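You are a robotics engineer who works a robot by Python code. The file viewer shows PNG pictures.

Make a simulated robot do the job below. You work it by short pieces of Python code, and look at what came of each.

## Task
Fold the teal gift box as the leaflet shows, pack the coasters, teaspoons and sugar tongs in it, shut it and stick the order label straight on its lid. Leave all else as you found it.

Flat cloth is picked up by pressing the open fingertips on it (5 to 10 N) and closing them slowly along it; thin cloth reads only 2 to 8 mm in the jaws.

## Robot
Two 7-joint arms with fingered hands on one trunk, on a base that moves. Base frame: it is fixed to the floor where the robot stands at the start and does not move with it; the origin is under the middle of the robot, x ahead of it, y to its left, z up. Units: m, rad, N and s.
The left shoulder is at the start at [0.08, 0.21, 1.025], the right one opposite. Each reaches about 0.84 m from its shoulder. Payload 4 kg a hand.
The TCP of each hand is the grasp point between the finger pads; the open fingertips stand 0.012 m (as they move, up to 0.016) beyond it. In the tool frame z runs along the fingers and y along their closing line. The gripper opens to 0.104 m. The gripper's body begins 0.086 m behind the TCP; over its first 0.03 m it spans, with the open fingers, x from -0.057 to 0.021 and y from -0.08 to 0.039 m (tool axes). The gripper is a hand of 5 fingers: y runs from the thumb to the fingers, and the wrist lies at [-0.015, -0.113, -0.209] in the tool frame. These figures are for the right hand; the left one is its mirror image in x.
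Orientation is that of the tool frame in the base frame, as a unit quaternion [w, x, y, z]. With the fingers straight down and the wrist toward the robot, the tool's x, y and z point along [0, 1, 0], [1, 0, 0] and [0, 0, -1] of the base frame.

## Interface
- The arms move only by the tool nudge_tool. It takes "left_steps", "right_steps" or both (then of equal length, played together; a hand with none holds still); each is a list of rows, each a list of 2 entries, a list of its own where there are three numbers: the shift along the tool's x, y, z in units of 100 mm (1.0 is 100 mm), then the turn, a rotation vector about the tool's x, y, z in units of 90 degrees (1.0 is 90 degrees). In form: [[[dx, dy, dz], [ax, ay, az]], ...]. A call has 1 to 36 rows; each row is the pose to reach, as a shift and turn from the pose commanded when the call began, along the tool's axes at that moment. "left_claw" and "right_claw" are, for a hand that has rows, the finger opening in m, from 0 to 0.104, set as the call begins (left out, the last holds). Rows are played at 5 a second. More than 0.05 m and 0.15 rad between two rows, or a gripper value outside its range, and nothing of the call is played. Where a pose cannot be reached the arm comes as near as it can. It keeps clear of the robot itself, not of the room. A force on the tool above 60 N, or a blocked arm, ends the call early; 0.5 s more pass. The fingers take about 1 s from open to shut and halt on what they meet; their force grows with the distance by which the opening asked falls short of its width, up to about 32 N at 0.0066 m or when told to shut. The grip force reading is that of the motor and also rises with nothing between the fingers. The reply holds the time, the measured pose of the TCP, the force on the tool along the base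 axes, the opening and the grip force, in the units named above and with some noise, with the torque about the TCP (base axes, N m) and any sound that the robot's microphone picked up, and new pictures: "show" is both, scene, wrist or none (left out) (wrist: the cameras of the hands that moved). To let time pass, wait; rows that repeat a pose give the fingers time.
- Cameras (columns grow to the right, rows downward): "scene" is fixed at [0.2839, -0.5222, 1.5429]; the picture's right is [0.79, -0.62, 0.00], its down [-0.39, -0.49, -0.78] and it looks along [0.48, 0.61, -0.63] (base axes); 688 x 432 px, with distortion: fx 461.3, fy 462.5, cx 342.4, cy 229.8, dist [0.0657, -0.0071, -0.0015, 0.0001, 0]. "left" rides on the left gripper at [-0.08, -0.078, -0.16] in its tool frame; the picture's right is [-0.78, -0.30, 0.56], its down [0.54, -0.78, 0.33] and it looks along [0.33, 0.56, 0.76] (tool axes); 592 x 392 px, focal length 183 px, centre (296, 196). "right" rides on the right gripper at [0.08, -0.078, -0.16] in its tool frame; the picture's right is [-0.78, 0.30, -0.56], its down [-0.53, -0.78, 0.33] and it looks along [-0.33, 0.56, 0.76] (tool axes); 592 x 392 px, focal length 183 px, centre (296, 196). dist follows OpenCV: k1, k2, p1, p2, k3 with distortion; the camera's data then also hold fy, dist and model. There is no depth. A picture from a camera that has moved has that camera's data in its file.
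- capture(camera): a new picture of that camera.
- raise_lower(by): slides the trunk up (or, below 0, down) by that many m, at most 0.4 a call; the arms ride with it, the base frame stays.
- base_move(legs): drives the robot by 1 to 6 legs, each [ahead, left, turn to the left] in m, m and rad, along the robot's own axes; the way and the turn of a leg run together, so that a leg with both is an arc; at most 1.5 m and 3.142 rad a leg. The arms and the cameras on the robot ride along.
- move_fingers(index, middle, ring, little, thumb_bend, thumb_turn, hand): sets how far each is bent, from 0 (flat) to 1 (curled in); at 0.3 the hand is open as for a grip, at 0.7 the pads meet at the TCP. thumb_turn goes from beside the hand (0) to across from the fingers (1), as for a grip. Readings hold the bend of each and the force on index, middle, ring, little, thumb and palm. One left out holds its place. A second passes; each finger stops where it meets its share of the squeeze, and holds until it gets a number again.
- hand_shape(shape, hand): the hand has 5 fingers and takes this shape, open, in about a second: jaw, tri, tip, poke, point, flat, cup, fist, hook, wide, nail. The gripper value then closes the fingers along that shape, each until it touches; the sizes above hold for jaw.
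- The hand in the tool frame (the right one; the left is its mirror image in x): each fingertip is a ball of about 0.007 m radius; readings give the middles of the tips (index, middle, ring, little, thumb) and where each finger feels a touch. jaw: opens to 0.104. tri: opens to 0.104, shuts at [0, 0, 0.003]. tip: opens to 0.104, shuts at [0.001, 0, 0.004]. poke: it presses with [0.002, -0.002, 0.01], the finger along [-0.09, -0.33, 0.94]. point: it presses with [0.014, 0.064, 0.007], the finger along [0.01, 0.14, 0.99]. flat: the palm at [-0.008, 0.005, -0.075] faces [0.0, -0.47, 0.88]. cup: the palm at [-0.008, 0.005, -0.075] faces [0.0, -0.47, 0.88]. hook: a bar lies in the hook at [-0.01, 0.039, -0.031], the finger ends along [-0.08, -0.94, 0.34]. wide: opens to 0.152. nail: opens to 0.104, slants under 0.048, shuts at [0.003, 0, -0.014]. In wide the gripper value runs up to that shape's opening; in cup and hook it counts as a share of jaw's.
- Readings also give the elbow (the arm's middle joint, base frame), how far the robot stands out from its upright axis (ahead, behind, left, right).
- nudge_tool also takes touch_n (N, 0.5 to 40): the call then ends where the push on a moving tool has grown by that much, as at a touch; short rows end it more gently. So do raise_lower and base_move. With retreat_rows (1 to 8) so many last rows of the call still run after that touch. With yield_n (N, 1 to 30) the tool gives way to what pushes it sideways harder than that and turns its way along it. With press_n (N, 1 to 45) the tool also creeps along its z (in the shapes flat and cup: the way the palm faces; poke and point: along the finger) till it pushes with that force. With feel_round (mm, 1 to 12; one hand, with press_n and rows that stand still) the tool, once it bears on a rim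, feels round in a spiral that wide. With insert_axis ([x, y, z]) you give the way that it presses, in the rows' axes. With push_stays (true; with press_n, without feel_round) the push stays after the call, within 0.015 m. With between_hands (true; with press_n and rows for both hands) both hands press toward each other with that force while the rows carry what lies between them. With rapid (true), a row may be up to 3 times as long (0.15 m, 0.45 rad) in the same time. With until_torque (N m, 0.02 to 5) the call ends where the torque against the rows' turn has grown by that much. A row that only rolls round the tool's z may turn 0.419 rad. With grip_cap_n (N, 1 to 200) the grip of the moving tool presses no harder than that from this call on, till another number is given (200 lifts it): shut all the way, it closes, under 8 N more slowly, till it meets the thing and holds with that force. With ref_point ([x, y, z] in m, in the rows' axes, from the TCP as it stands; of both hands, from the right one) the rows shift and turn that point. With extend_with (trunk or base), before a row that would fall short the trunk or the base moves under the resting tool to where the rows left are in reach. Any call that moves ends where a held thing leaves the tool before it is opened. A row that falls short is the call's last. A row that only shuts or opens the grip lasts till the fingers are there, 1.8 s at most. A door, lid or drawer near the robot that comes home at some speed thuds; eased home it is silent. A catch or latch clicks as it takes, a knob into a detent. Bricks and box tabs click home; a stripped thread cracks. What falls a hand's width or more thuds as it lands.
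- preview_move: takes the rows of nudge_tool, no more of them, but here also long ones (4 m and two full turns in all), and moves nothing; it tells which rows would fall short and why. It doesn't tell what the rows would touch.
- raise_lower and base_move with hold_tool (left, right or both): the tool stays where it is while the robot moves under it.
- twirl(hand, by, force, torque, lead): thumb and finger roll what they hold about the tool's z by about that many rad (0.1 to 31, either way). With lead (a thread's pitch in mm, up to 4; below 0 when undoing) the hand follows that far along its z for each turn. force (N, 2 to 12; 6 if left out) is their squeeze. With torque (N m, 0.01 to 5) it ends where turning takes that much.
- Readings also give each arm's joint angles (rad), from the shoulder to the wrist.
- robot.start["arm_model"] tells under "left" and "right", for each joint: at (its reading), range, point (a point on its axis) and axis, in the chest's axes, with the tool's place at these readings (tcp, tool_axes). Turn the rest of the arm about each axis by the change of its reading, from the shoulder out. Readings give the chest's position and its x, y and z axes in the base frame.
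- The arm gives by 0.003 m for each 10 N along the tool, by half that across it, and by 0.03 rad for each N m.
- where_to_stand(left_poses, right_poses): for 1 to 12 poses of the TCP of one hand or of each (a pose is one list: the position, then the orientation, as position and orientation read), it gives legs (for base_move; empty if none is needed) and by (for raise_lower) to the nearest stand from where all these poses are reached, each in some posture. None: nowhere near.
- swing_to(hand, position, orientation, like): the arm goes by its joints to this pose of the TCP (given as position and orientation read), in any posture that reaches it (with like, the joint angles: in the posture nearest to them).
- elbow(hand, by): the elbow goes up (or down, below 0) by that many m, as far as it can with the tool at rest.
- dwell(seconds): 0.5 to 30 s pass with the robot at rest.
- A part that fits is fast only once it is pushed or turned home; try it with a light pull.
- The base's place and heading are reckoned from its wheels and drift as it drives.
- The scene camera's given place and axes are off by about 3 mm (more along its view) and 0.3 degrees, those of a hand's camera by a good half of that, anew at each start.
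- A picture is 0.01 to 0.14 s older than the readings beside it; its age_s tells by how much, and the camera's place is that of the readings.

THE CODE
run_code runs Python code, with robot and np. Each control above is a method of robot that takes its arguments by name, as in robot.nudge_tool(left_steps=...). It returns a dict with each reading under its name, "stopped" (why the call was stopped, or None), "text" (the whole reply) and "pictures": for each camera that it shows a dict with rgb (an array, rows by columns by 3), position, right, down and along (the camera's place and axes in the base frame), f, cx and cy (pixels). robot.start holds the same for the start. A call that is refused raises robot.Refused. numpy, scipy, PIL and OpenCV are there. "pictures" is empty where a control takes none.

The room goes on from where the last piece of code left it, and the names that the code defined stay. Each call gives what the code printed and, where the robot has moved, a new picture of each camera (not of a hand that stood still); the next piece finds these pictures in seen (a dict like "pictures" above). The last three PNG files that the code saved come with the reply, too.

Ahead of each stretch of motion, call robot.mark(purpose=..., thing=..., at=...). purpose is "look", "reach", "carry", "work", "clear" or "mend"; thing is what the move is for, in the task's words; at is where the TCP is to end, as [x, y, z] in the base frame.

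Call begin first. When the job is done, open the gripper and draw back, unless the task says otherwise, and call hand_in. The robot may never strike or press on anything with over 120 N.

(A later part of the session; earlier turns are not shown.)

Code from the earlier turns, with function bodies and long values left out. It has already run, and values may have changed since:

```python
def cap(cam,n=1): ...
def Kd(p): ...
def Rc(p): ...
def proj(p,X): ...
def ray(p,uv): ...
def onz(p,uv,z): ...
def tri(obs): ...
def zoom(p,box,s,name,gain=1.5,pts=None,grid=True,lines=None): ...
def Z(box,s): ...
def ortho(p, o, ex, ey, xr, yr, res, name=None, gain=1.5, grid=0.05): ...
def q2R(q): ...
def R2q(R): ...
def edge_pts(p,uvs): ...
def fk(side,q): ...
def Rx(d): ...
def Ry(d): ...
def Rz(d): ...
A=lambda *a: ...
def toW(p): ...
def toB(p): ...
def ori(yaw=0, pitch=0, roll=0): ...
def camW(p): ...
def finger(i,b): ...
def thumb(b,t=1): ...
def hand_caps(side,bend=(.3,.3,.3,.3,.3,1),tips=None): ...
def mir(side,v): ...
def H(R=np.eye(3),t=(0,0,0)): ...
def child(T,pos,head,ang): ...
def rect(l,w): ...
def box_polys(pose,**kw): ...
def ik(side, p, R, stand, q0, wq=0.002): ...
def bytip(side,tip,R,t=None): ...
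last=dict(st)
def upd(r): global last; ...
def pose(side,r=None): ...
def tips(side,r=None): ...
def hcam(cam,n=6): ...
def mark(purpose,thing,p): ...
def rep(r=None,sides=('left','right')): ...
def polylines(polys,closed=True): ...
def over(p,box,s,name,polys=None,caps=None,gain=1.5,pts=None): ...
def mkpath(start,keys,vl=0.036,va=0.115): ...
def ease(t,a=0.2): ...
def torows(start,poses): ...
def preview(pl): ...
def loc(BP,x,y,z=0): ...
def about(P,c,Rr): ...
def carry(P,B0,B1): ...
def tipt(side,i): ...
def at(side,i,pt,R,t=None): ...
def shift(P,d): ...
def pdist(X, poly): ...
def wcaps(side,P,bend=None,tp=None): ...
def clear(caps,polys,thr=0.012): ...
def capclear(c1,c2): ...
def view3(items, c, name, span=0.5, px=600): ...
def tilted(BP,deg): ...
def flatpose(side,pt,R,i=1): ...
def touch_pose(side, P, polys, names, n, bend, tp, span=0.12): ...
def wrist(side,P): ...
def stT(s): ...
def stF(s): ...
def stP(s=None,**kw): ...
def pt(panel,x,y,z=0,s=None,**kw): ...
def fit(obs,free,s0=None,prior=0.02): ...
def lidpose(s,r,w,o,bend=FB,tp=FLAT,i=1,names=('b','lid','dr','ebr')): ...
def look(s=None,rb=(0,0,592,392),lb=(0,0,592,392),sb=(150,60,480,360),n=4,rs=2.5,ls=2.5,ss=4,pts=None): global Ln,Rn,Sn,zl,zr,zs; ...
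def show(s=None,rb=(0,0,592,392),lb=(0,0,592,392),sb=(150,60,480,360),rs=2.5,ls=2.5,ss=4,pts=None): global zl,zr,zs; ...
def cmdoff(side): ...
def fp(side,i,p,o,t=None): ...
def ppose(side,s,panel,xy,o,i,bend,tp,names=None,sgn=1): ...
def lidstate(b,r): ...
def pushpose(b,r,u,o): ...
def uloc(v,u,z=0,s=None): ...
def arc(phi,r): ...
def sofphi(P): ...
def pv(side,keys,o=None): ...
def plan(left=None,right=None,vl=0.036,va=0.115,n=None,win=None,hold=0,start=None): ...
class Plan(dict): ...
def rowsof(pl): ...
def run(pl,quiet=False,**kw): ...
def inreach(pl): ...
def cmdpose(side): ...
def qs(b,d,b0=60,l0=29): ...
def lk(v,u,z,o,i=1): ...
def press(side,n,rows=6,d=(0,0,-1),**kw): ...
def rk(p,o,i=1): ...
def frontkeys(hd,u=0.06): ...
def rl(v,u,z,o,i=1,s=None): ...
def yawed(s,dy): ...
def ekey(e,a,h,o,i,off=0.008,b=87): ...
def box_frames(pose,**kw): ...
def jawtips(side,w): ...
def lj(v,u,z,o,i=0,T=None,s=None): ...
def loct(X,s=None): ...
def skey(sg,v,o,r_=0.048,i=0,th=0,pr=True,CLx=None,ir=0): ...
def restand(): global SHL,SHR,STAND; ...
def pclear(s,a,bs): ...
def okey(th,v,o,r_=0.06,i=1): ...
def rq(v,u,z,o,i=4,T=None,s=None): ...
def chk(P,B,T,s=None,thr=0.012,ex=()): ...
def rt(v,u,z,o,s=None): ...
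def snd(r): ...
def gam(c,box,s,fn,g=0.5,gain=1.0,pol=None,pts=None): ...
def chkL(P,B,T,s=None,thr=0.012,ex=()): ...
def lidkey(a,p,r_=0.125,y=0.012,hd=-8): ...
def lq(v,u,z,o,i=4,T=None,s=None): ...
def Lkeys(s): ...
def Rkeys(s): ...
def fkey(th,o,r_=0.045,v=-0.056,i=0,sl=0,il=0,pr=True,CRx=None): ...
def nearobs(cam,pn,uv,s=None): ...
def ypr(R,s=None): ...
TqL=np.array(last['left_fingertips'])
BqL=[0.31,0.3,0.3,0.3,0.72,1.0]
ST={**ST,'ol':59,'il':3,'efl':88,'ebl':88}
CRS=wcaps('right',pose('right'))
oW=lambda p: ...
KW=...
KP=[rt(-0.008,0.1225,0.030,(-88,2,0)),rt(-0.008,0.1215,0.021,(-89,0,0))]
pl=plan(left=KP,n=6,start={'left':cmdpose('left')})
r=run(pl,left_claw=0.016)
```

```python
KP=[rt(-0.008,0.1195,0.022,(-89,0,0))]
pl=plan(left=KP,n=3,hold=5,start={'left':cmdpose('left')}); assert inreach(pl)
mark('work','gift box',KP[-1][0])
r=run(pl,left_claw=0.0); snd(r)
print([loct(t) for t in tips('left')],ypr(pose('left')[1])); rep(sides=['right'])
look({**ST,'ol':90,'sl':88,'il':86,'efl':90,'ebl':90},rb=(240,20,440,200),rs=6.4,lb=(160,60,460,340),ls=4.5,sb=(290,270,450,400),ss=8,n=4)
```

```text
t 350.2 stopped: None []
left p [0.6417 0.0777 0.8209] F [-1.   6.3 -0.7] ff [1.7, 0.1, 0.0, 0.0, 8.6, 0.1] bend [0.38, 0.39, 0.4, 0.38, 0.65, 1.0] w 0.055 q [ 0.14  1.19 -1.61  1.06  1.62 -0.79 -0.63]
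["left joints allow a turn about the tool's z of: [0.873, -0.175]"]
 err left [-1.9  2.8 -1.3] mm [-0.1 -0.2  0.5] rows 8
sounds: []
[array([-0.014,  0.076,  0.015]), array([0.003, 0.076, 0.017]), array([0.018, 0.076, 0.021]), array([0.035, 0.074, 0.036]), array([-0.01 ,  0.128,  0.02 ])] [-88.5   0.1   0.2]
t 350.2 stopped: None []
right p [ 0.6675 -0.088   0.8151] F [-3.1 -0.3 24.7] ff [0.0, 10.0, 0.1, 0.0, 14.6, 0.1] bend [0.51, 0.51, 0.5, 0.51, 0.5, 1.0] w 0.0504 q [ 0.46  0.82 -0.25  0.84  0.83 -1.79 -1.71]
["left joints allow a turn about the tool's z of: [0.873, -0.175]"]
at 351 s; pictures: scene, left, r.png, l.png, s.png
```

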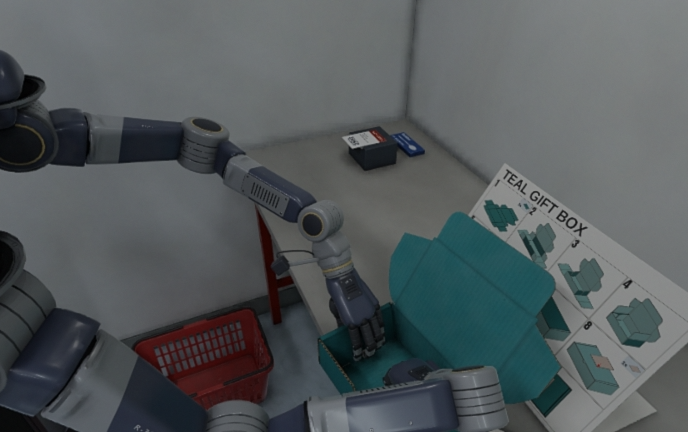

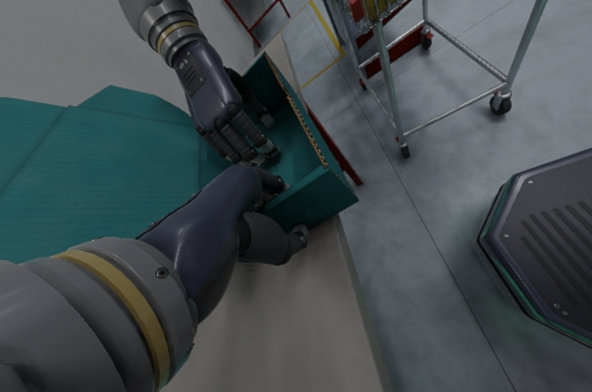

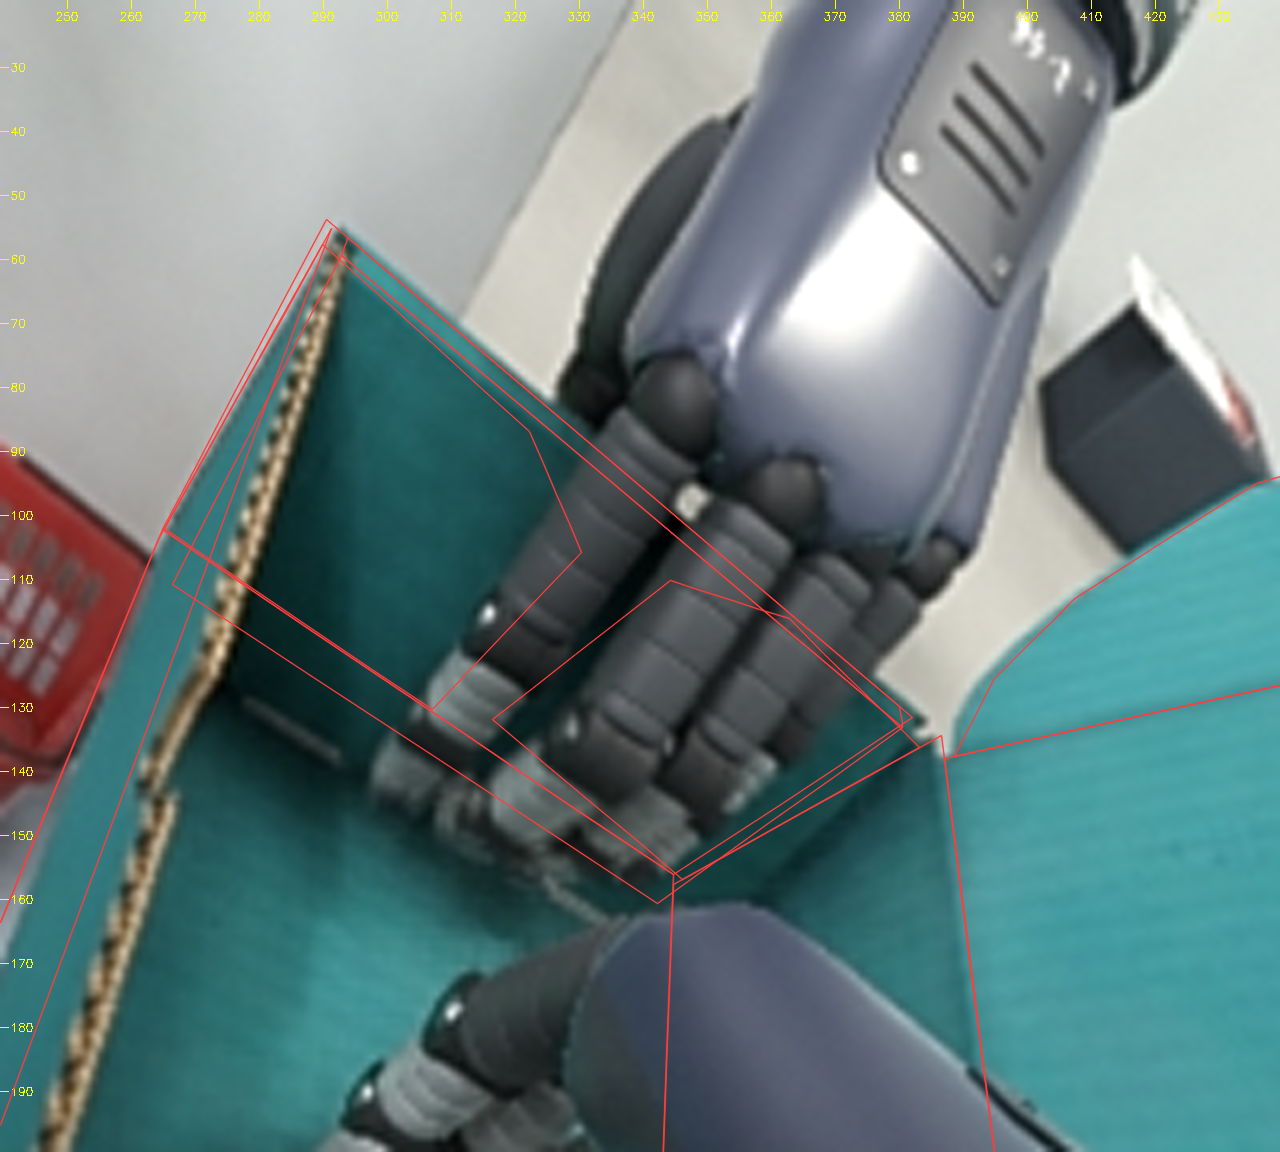

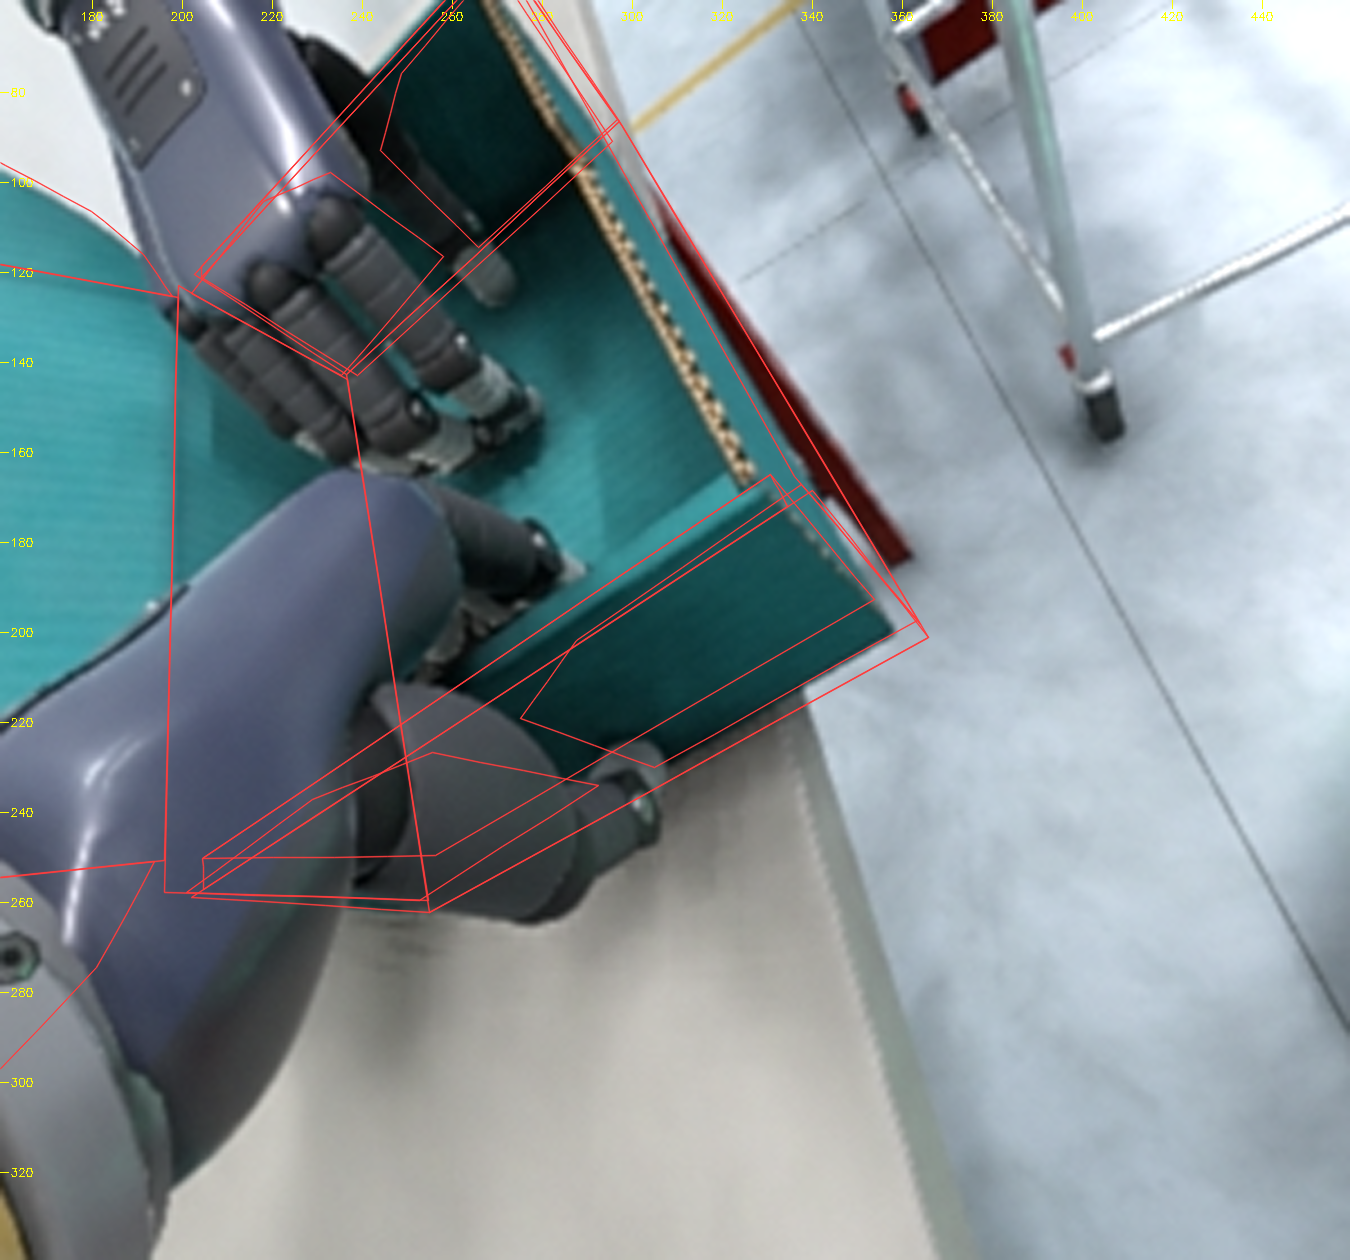

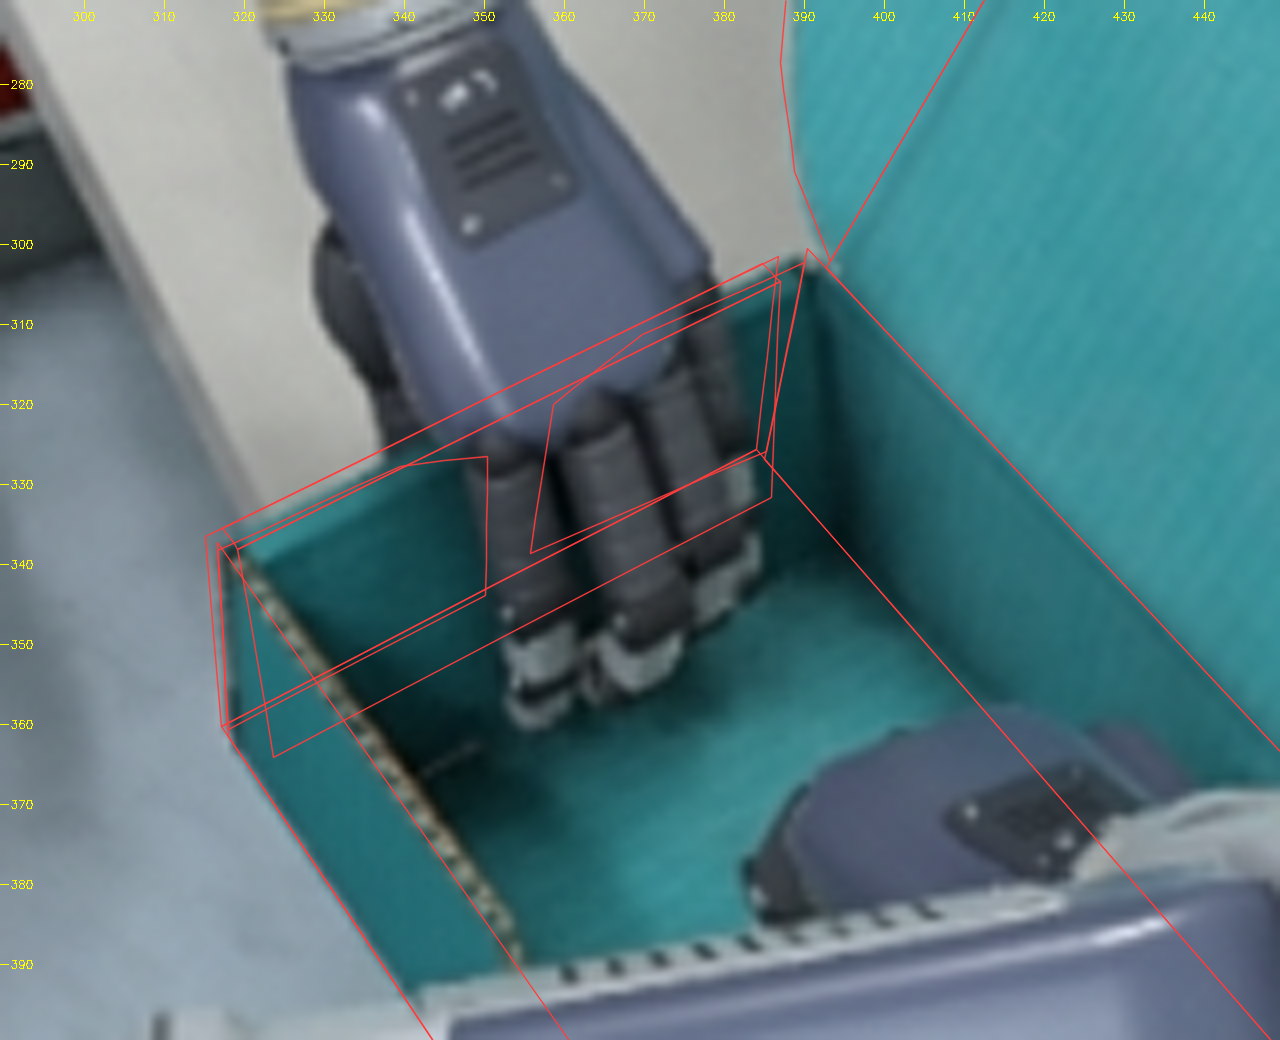

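```python
r=upd(robot.dwell(seconds=2.0)); rep(r); snd(r)
print([loct(t) for t in tips('left')],ypr(pose('left')[1]))
look({**ST,'ol':90,'sl':88,'il':86,'efl':90,'ebl':90},rb=(240,20,440,200),rs=6.4,lb=(160,60,460,340),ls=4.5,sb=(290,270,450,400),ss=8,n=2)
```

```text
t 352.9 stopped: None []
left p [0.6425 0.0823 0.8189] F [-2.8 14.8 -0.9] ff [6.2, 1.4, 0.0, 0.1, 23.9, 0.0] bend [0.49, 0.49, 0.47, 0.45, 0.76, 1.0] w 0.0314 q [ 0.15  1.19 -1.62  1.06  1.62 -0.8  -0.63]
right p [ 0.6684 -0.0903  0.8151] F [ 1.3 -6.5 25.2] ff [6.0, 5.8, 0.1, 0.1, 13.7, 0.0] bend [0.5, 0.51, 0.5, 0.51, 0.51, 1.0] w 0.0498 q [ 0.46  0.82 -0.25  0.84  0.83 -1.79 -1.71]
sounds: []
[array([-0.013,  0.093,  0.013]), array([0.004, 0.093, 0.015]), array([0.02 , 0.091, 0.019]), array([0.034, 0.086, 0.031]), array([-0.008,  0.125,  0.02 ])] [-88.5  -0.3   0.1]
at 353 s; pictures: scene, left, r.png, l.png, s.png
```

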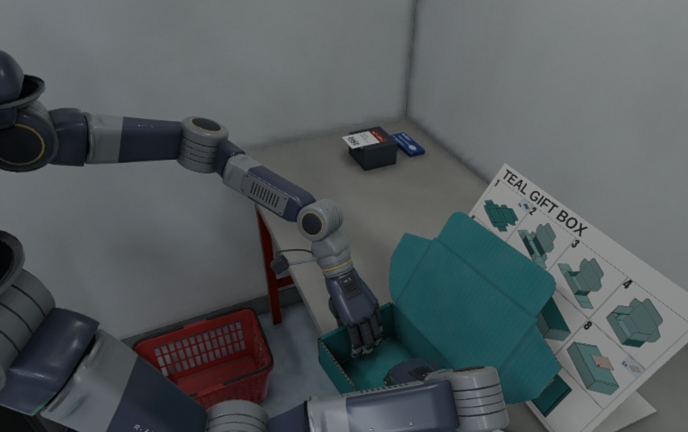

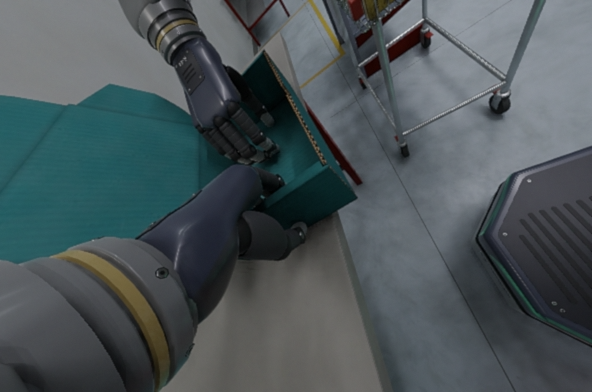

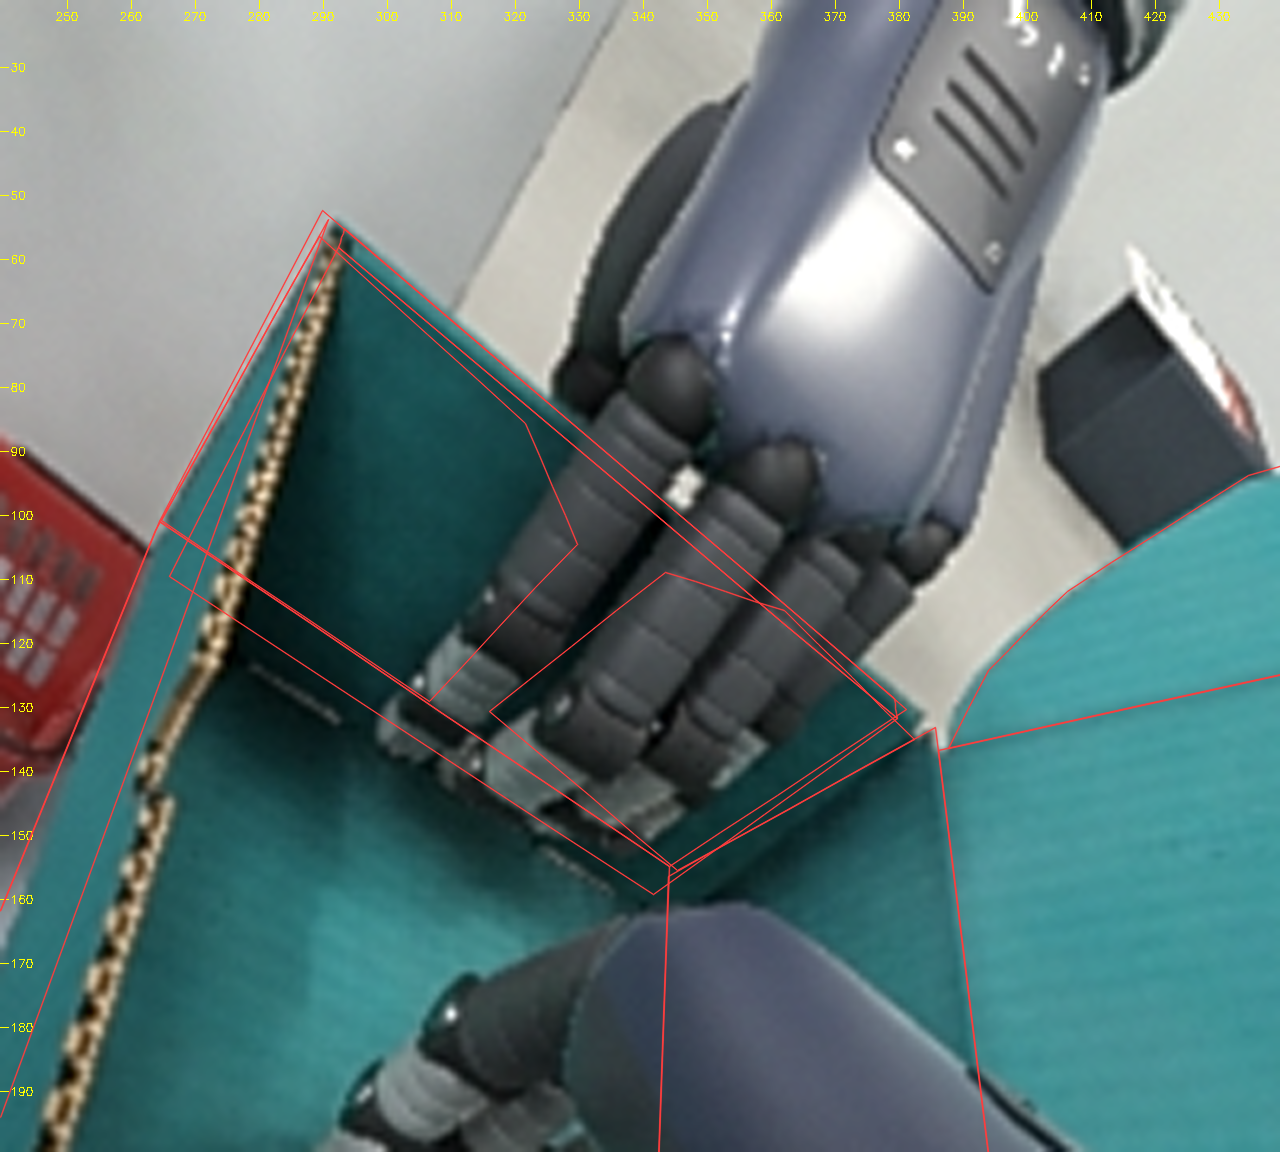

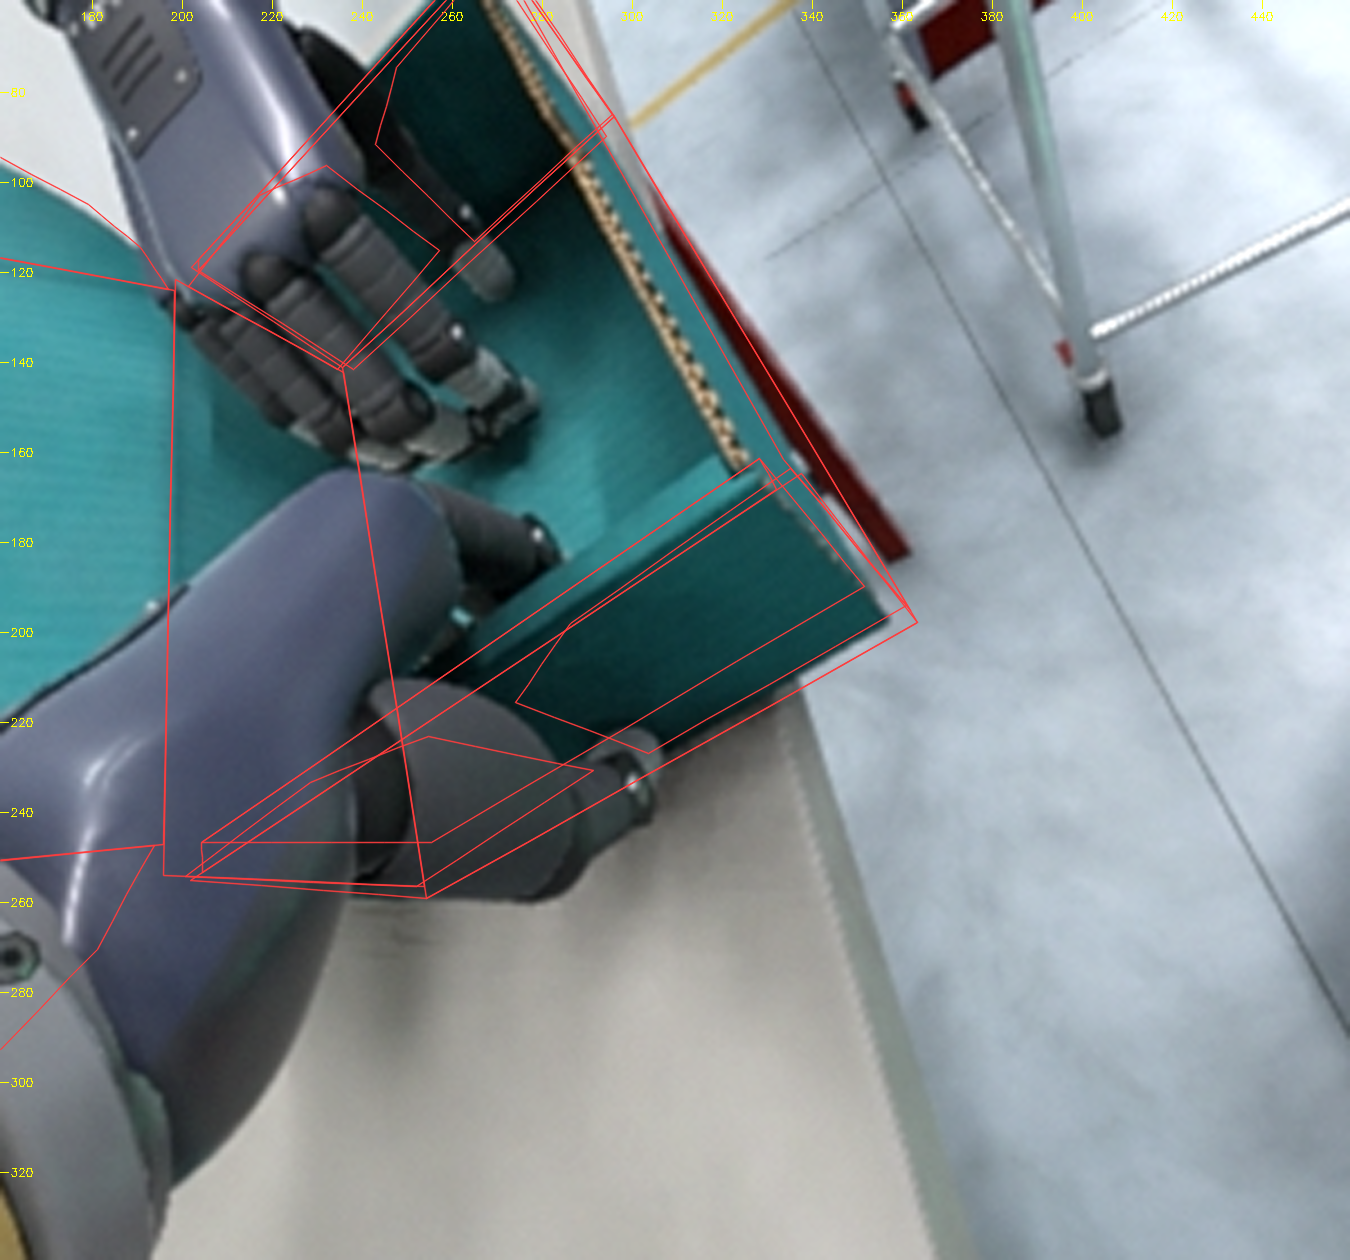

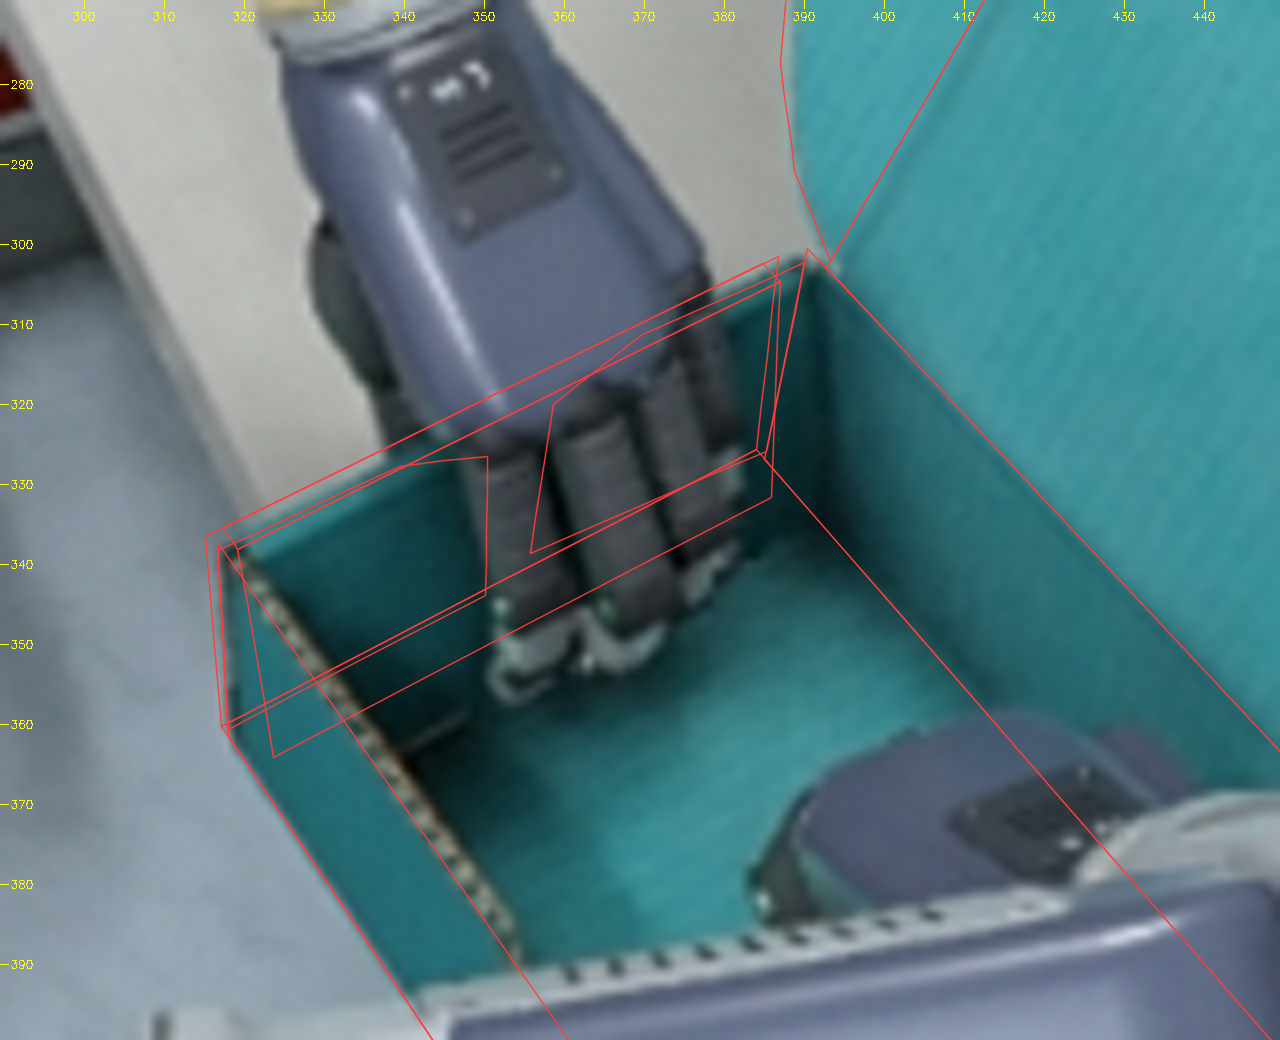

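```python
KP=[rt(-0.008,0.127,0.023,(-89,0,0)),rt(-0.008,0.134,0.023,(-89,0,0))]
pl=plan(left=KP,n=6,hold=3,start={'left':cmdpose('left')}); assert inreach(pl)
mark('work','gift box',KP[-1][0])
r=run(pl); snd(r)
print([loct(t) for t in tips('left')],ypr(pose('left')[1])); rep(sides=['right'])
look({**ST,'ol':90,'sl':90,'il':90,'efl':90,'ebl':90},rb=(240,20,440,200),rs=6.4,lb=(160,60,460,340),ls=4.5,sb=(290,270,450,400),ss=8,n=2)
```

```text
t 355.4 stopped: None []
left p [0.6419 0.0908 0.8213] F [-0.3  2.9 -4.8] ff [11.6, 5.7, 2.8, 0.2, 23.4, 0.0] bend [0.54, 0.54, 0.54, 0.55, 0.7, 1.0] w 0.0148 q [ 0.18  1.19 -1.62  1.09  1.62 -0.81 -0.65]
["left joints allow a turn about the tool's z of: [1.047, -2.793]"]
 err left [ 0.3  1.5 -1.9] mm [ 0.7 -0.4 -0.6] rows 9
sounds: []
[array([-0.014,  0.108,  0.017]), array([0.004, 0.108, 0.017]), array([0.021, 0.106, 0.022]), array([0.034, 0.105, 0.034]), array([-0.009,  0.125,  0.021])] [-89.6  -0.6   0.5]
t 355.4 stopped: None []
right p [ 0.6687 -0.0912  0.8138] F [ 0.5 -4.7 23.2] ff [0.1, 6.6, 0.0, 0.1, 17.3, 0.0] bend [0.51, 0.51, 0.5, 0.51, 0.52, 1.0] w 0.0491 q [ 0.46  0.82 -0.25  0.85  0.83 -1.79 -1.7 ]
["left joints allow a turn about the tool's z of: [1.047, -2.793]"]
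at 355 s; pictures: scene, left, r.png, l.png, s.png
```

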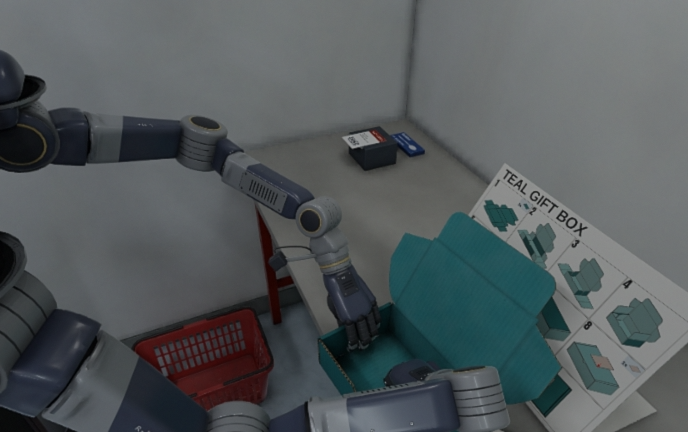

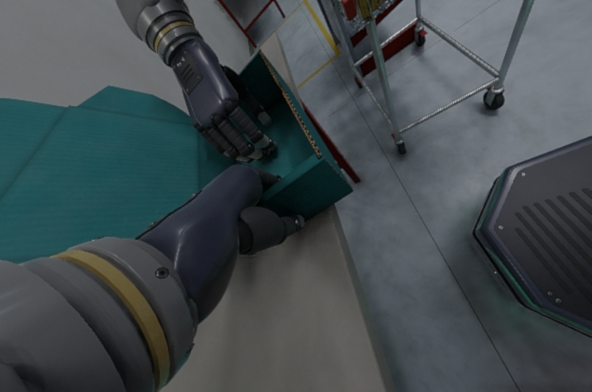

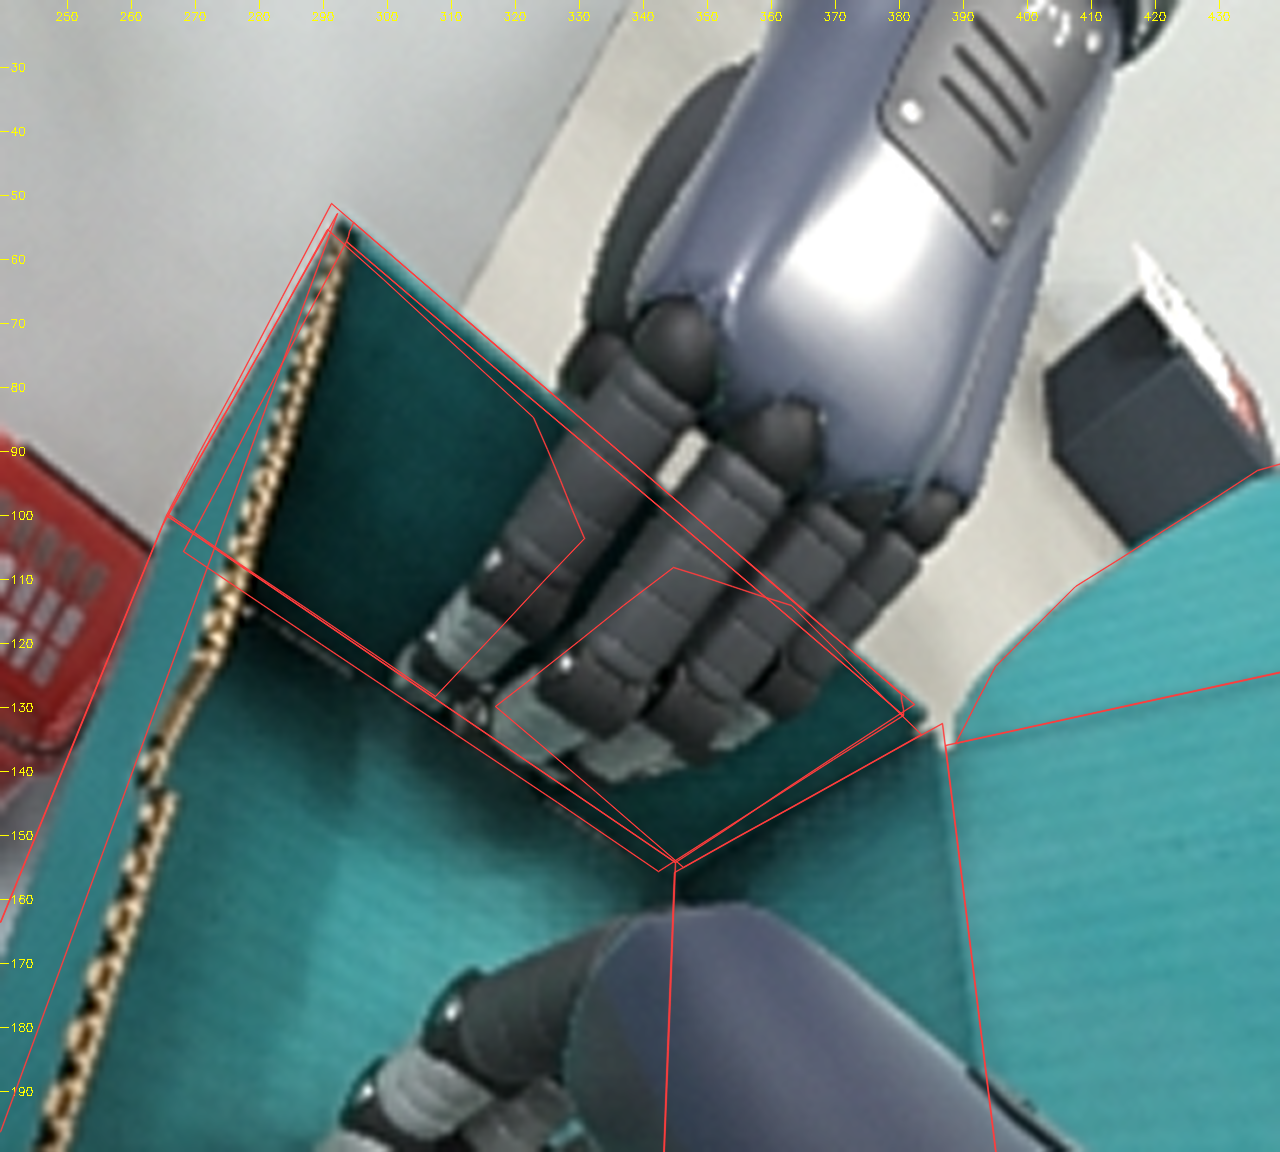

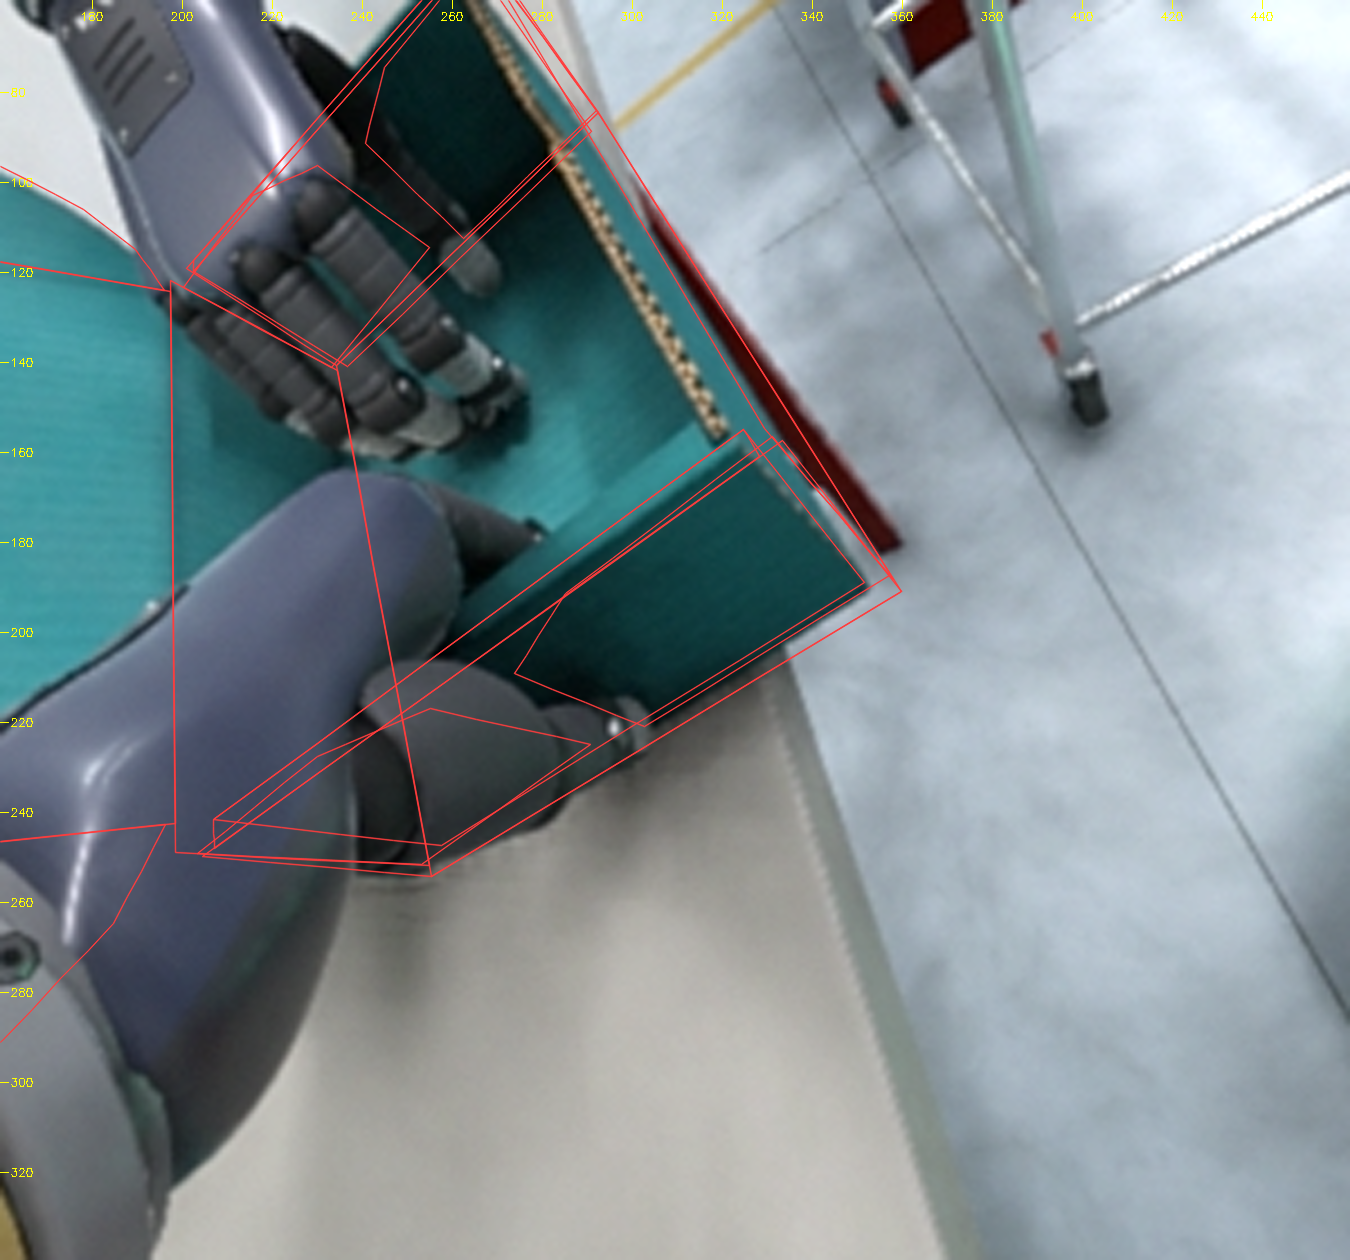

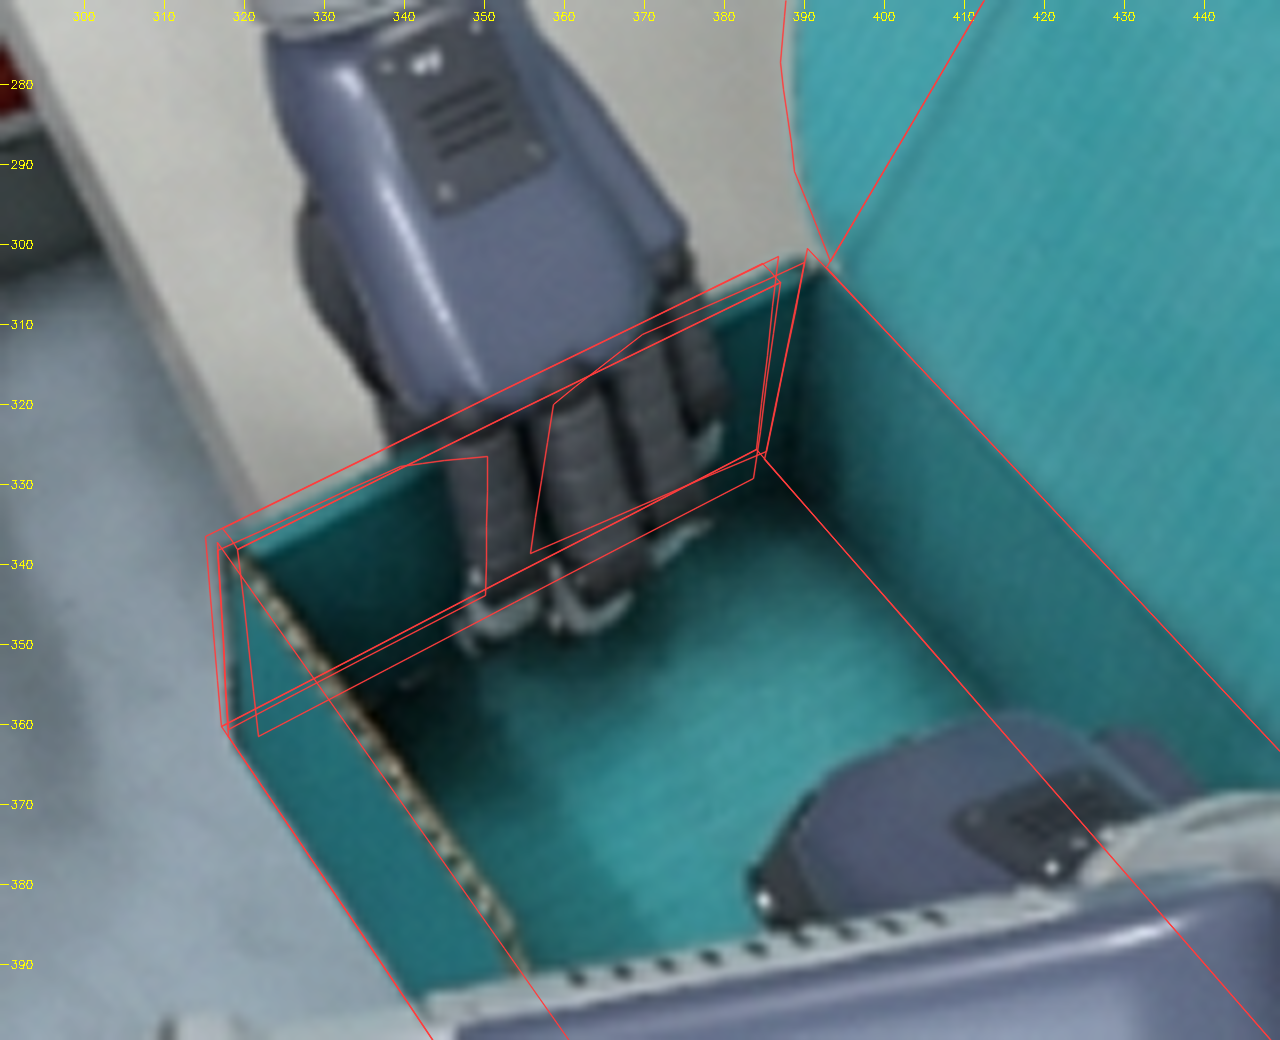

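```python
Tp=np.array(last['left_fingertips']); tp=(Tp[0]+Tp[1])/2; print(np.round(Tp,3).tolist())
def pk(y,z,p,h=-89.5): return at('left',0,uloc(-0.005,y,z),ori(h+ST['yaw'],p,0),tp)
KP=[pk(0.110,0.014,3),pk(0.113,0.013,11)]
pl=plan(left=KP,n=6,hold=2,start={'left':cmdpose('left')}); assert inreach(pl)
mark('work','gift box',KP[-1][0])
r=run(pl); snd(r)
print([loct(t) for t in tips('left')],ypr(pose('left')[1])); rep(sides=['right'])
look({**ST,'ol':90,'sl':90,'il':90,'efl':90,'ebl':90},rb=(240,20,440,200),rs=6.4,lb=(160,60,460,340),ls=4.5,sb=(290,270,450,400),ss=8,n=2)
```

```text
[[-0.006, 0.028, 0.004], [0.011, 0.028, 0.004], [0.028, 0.03, -0.001], [0.042, 0.03, -0.012], [-0.001, 0.01, 0.0]]
t 357.5 stopped: None []
left p [0.64   0.093  0.8185] F [ -1.2 -10.8  11.7] ff [24.2, 3.6, 0.7, 13.9, 34.4, 0.0] bend [0.56, 0.57, 0.56, 0.53, 0.7, 1.0] w 0.0138 q [ 0.27  1.07 -1.53  1.08  1.76 -0.78 -0.95]
["left joints allow a turn about the tool's z of: [1.047, -0.175]"]
 err left [-1.1 -3.4  6.8] mm [ 1.5  0.5 -2.7] rows 8
sounds: []
[array([-0.015,  0.112,  0.02 ]), array([0.001, 0.111, 0.021]), array([0.018, 0.112, 0.024]), array([0.032, 0.107, 0.036]), array([-0.01 ,  0.13 ,  0.018])] [-92.2   9.5  -0.3]
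t 357.5 stopped: None []
right p [ 0.6666 -0.0873  0.8151] F [ 1.3  3.4 24.3] ff [0.0, 7.0, 0.0, 0.0, 17.0, 0.0] bend [0.51, 0.49, 0.5, 0.51, 0.51, 1.0] w 0.049 q [ 0.45  0.82 -0.25  0.84  0.83 -1.79 -1.71]
["left joints allow a turn about the tool's z of: [1.047, -0.175]"]
at 358 s; pictures: scene, right, left, r.png, l.png, s.png
```

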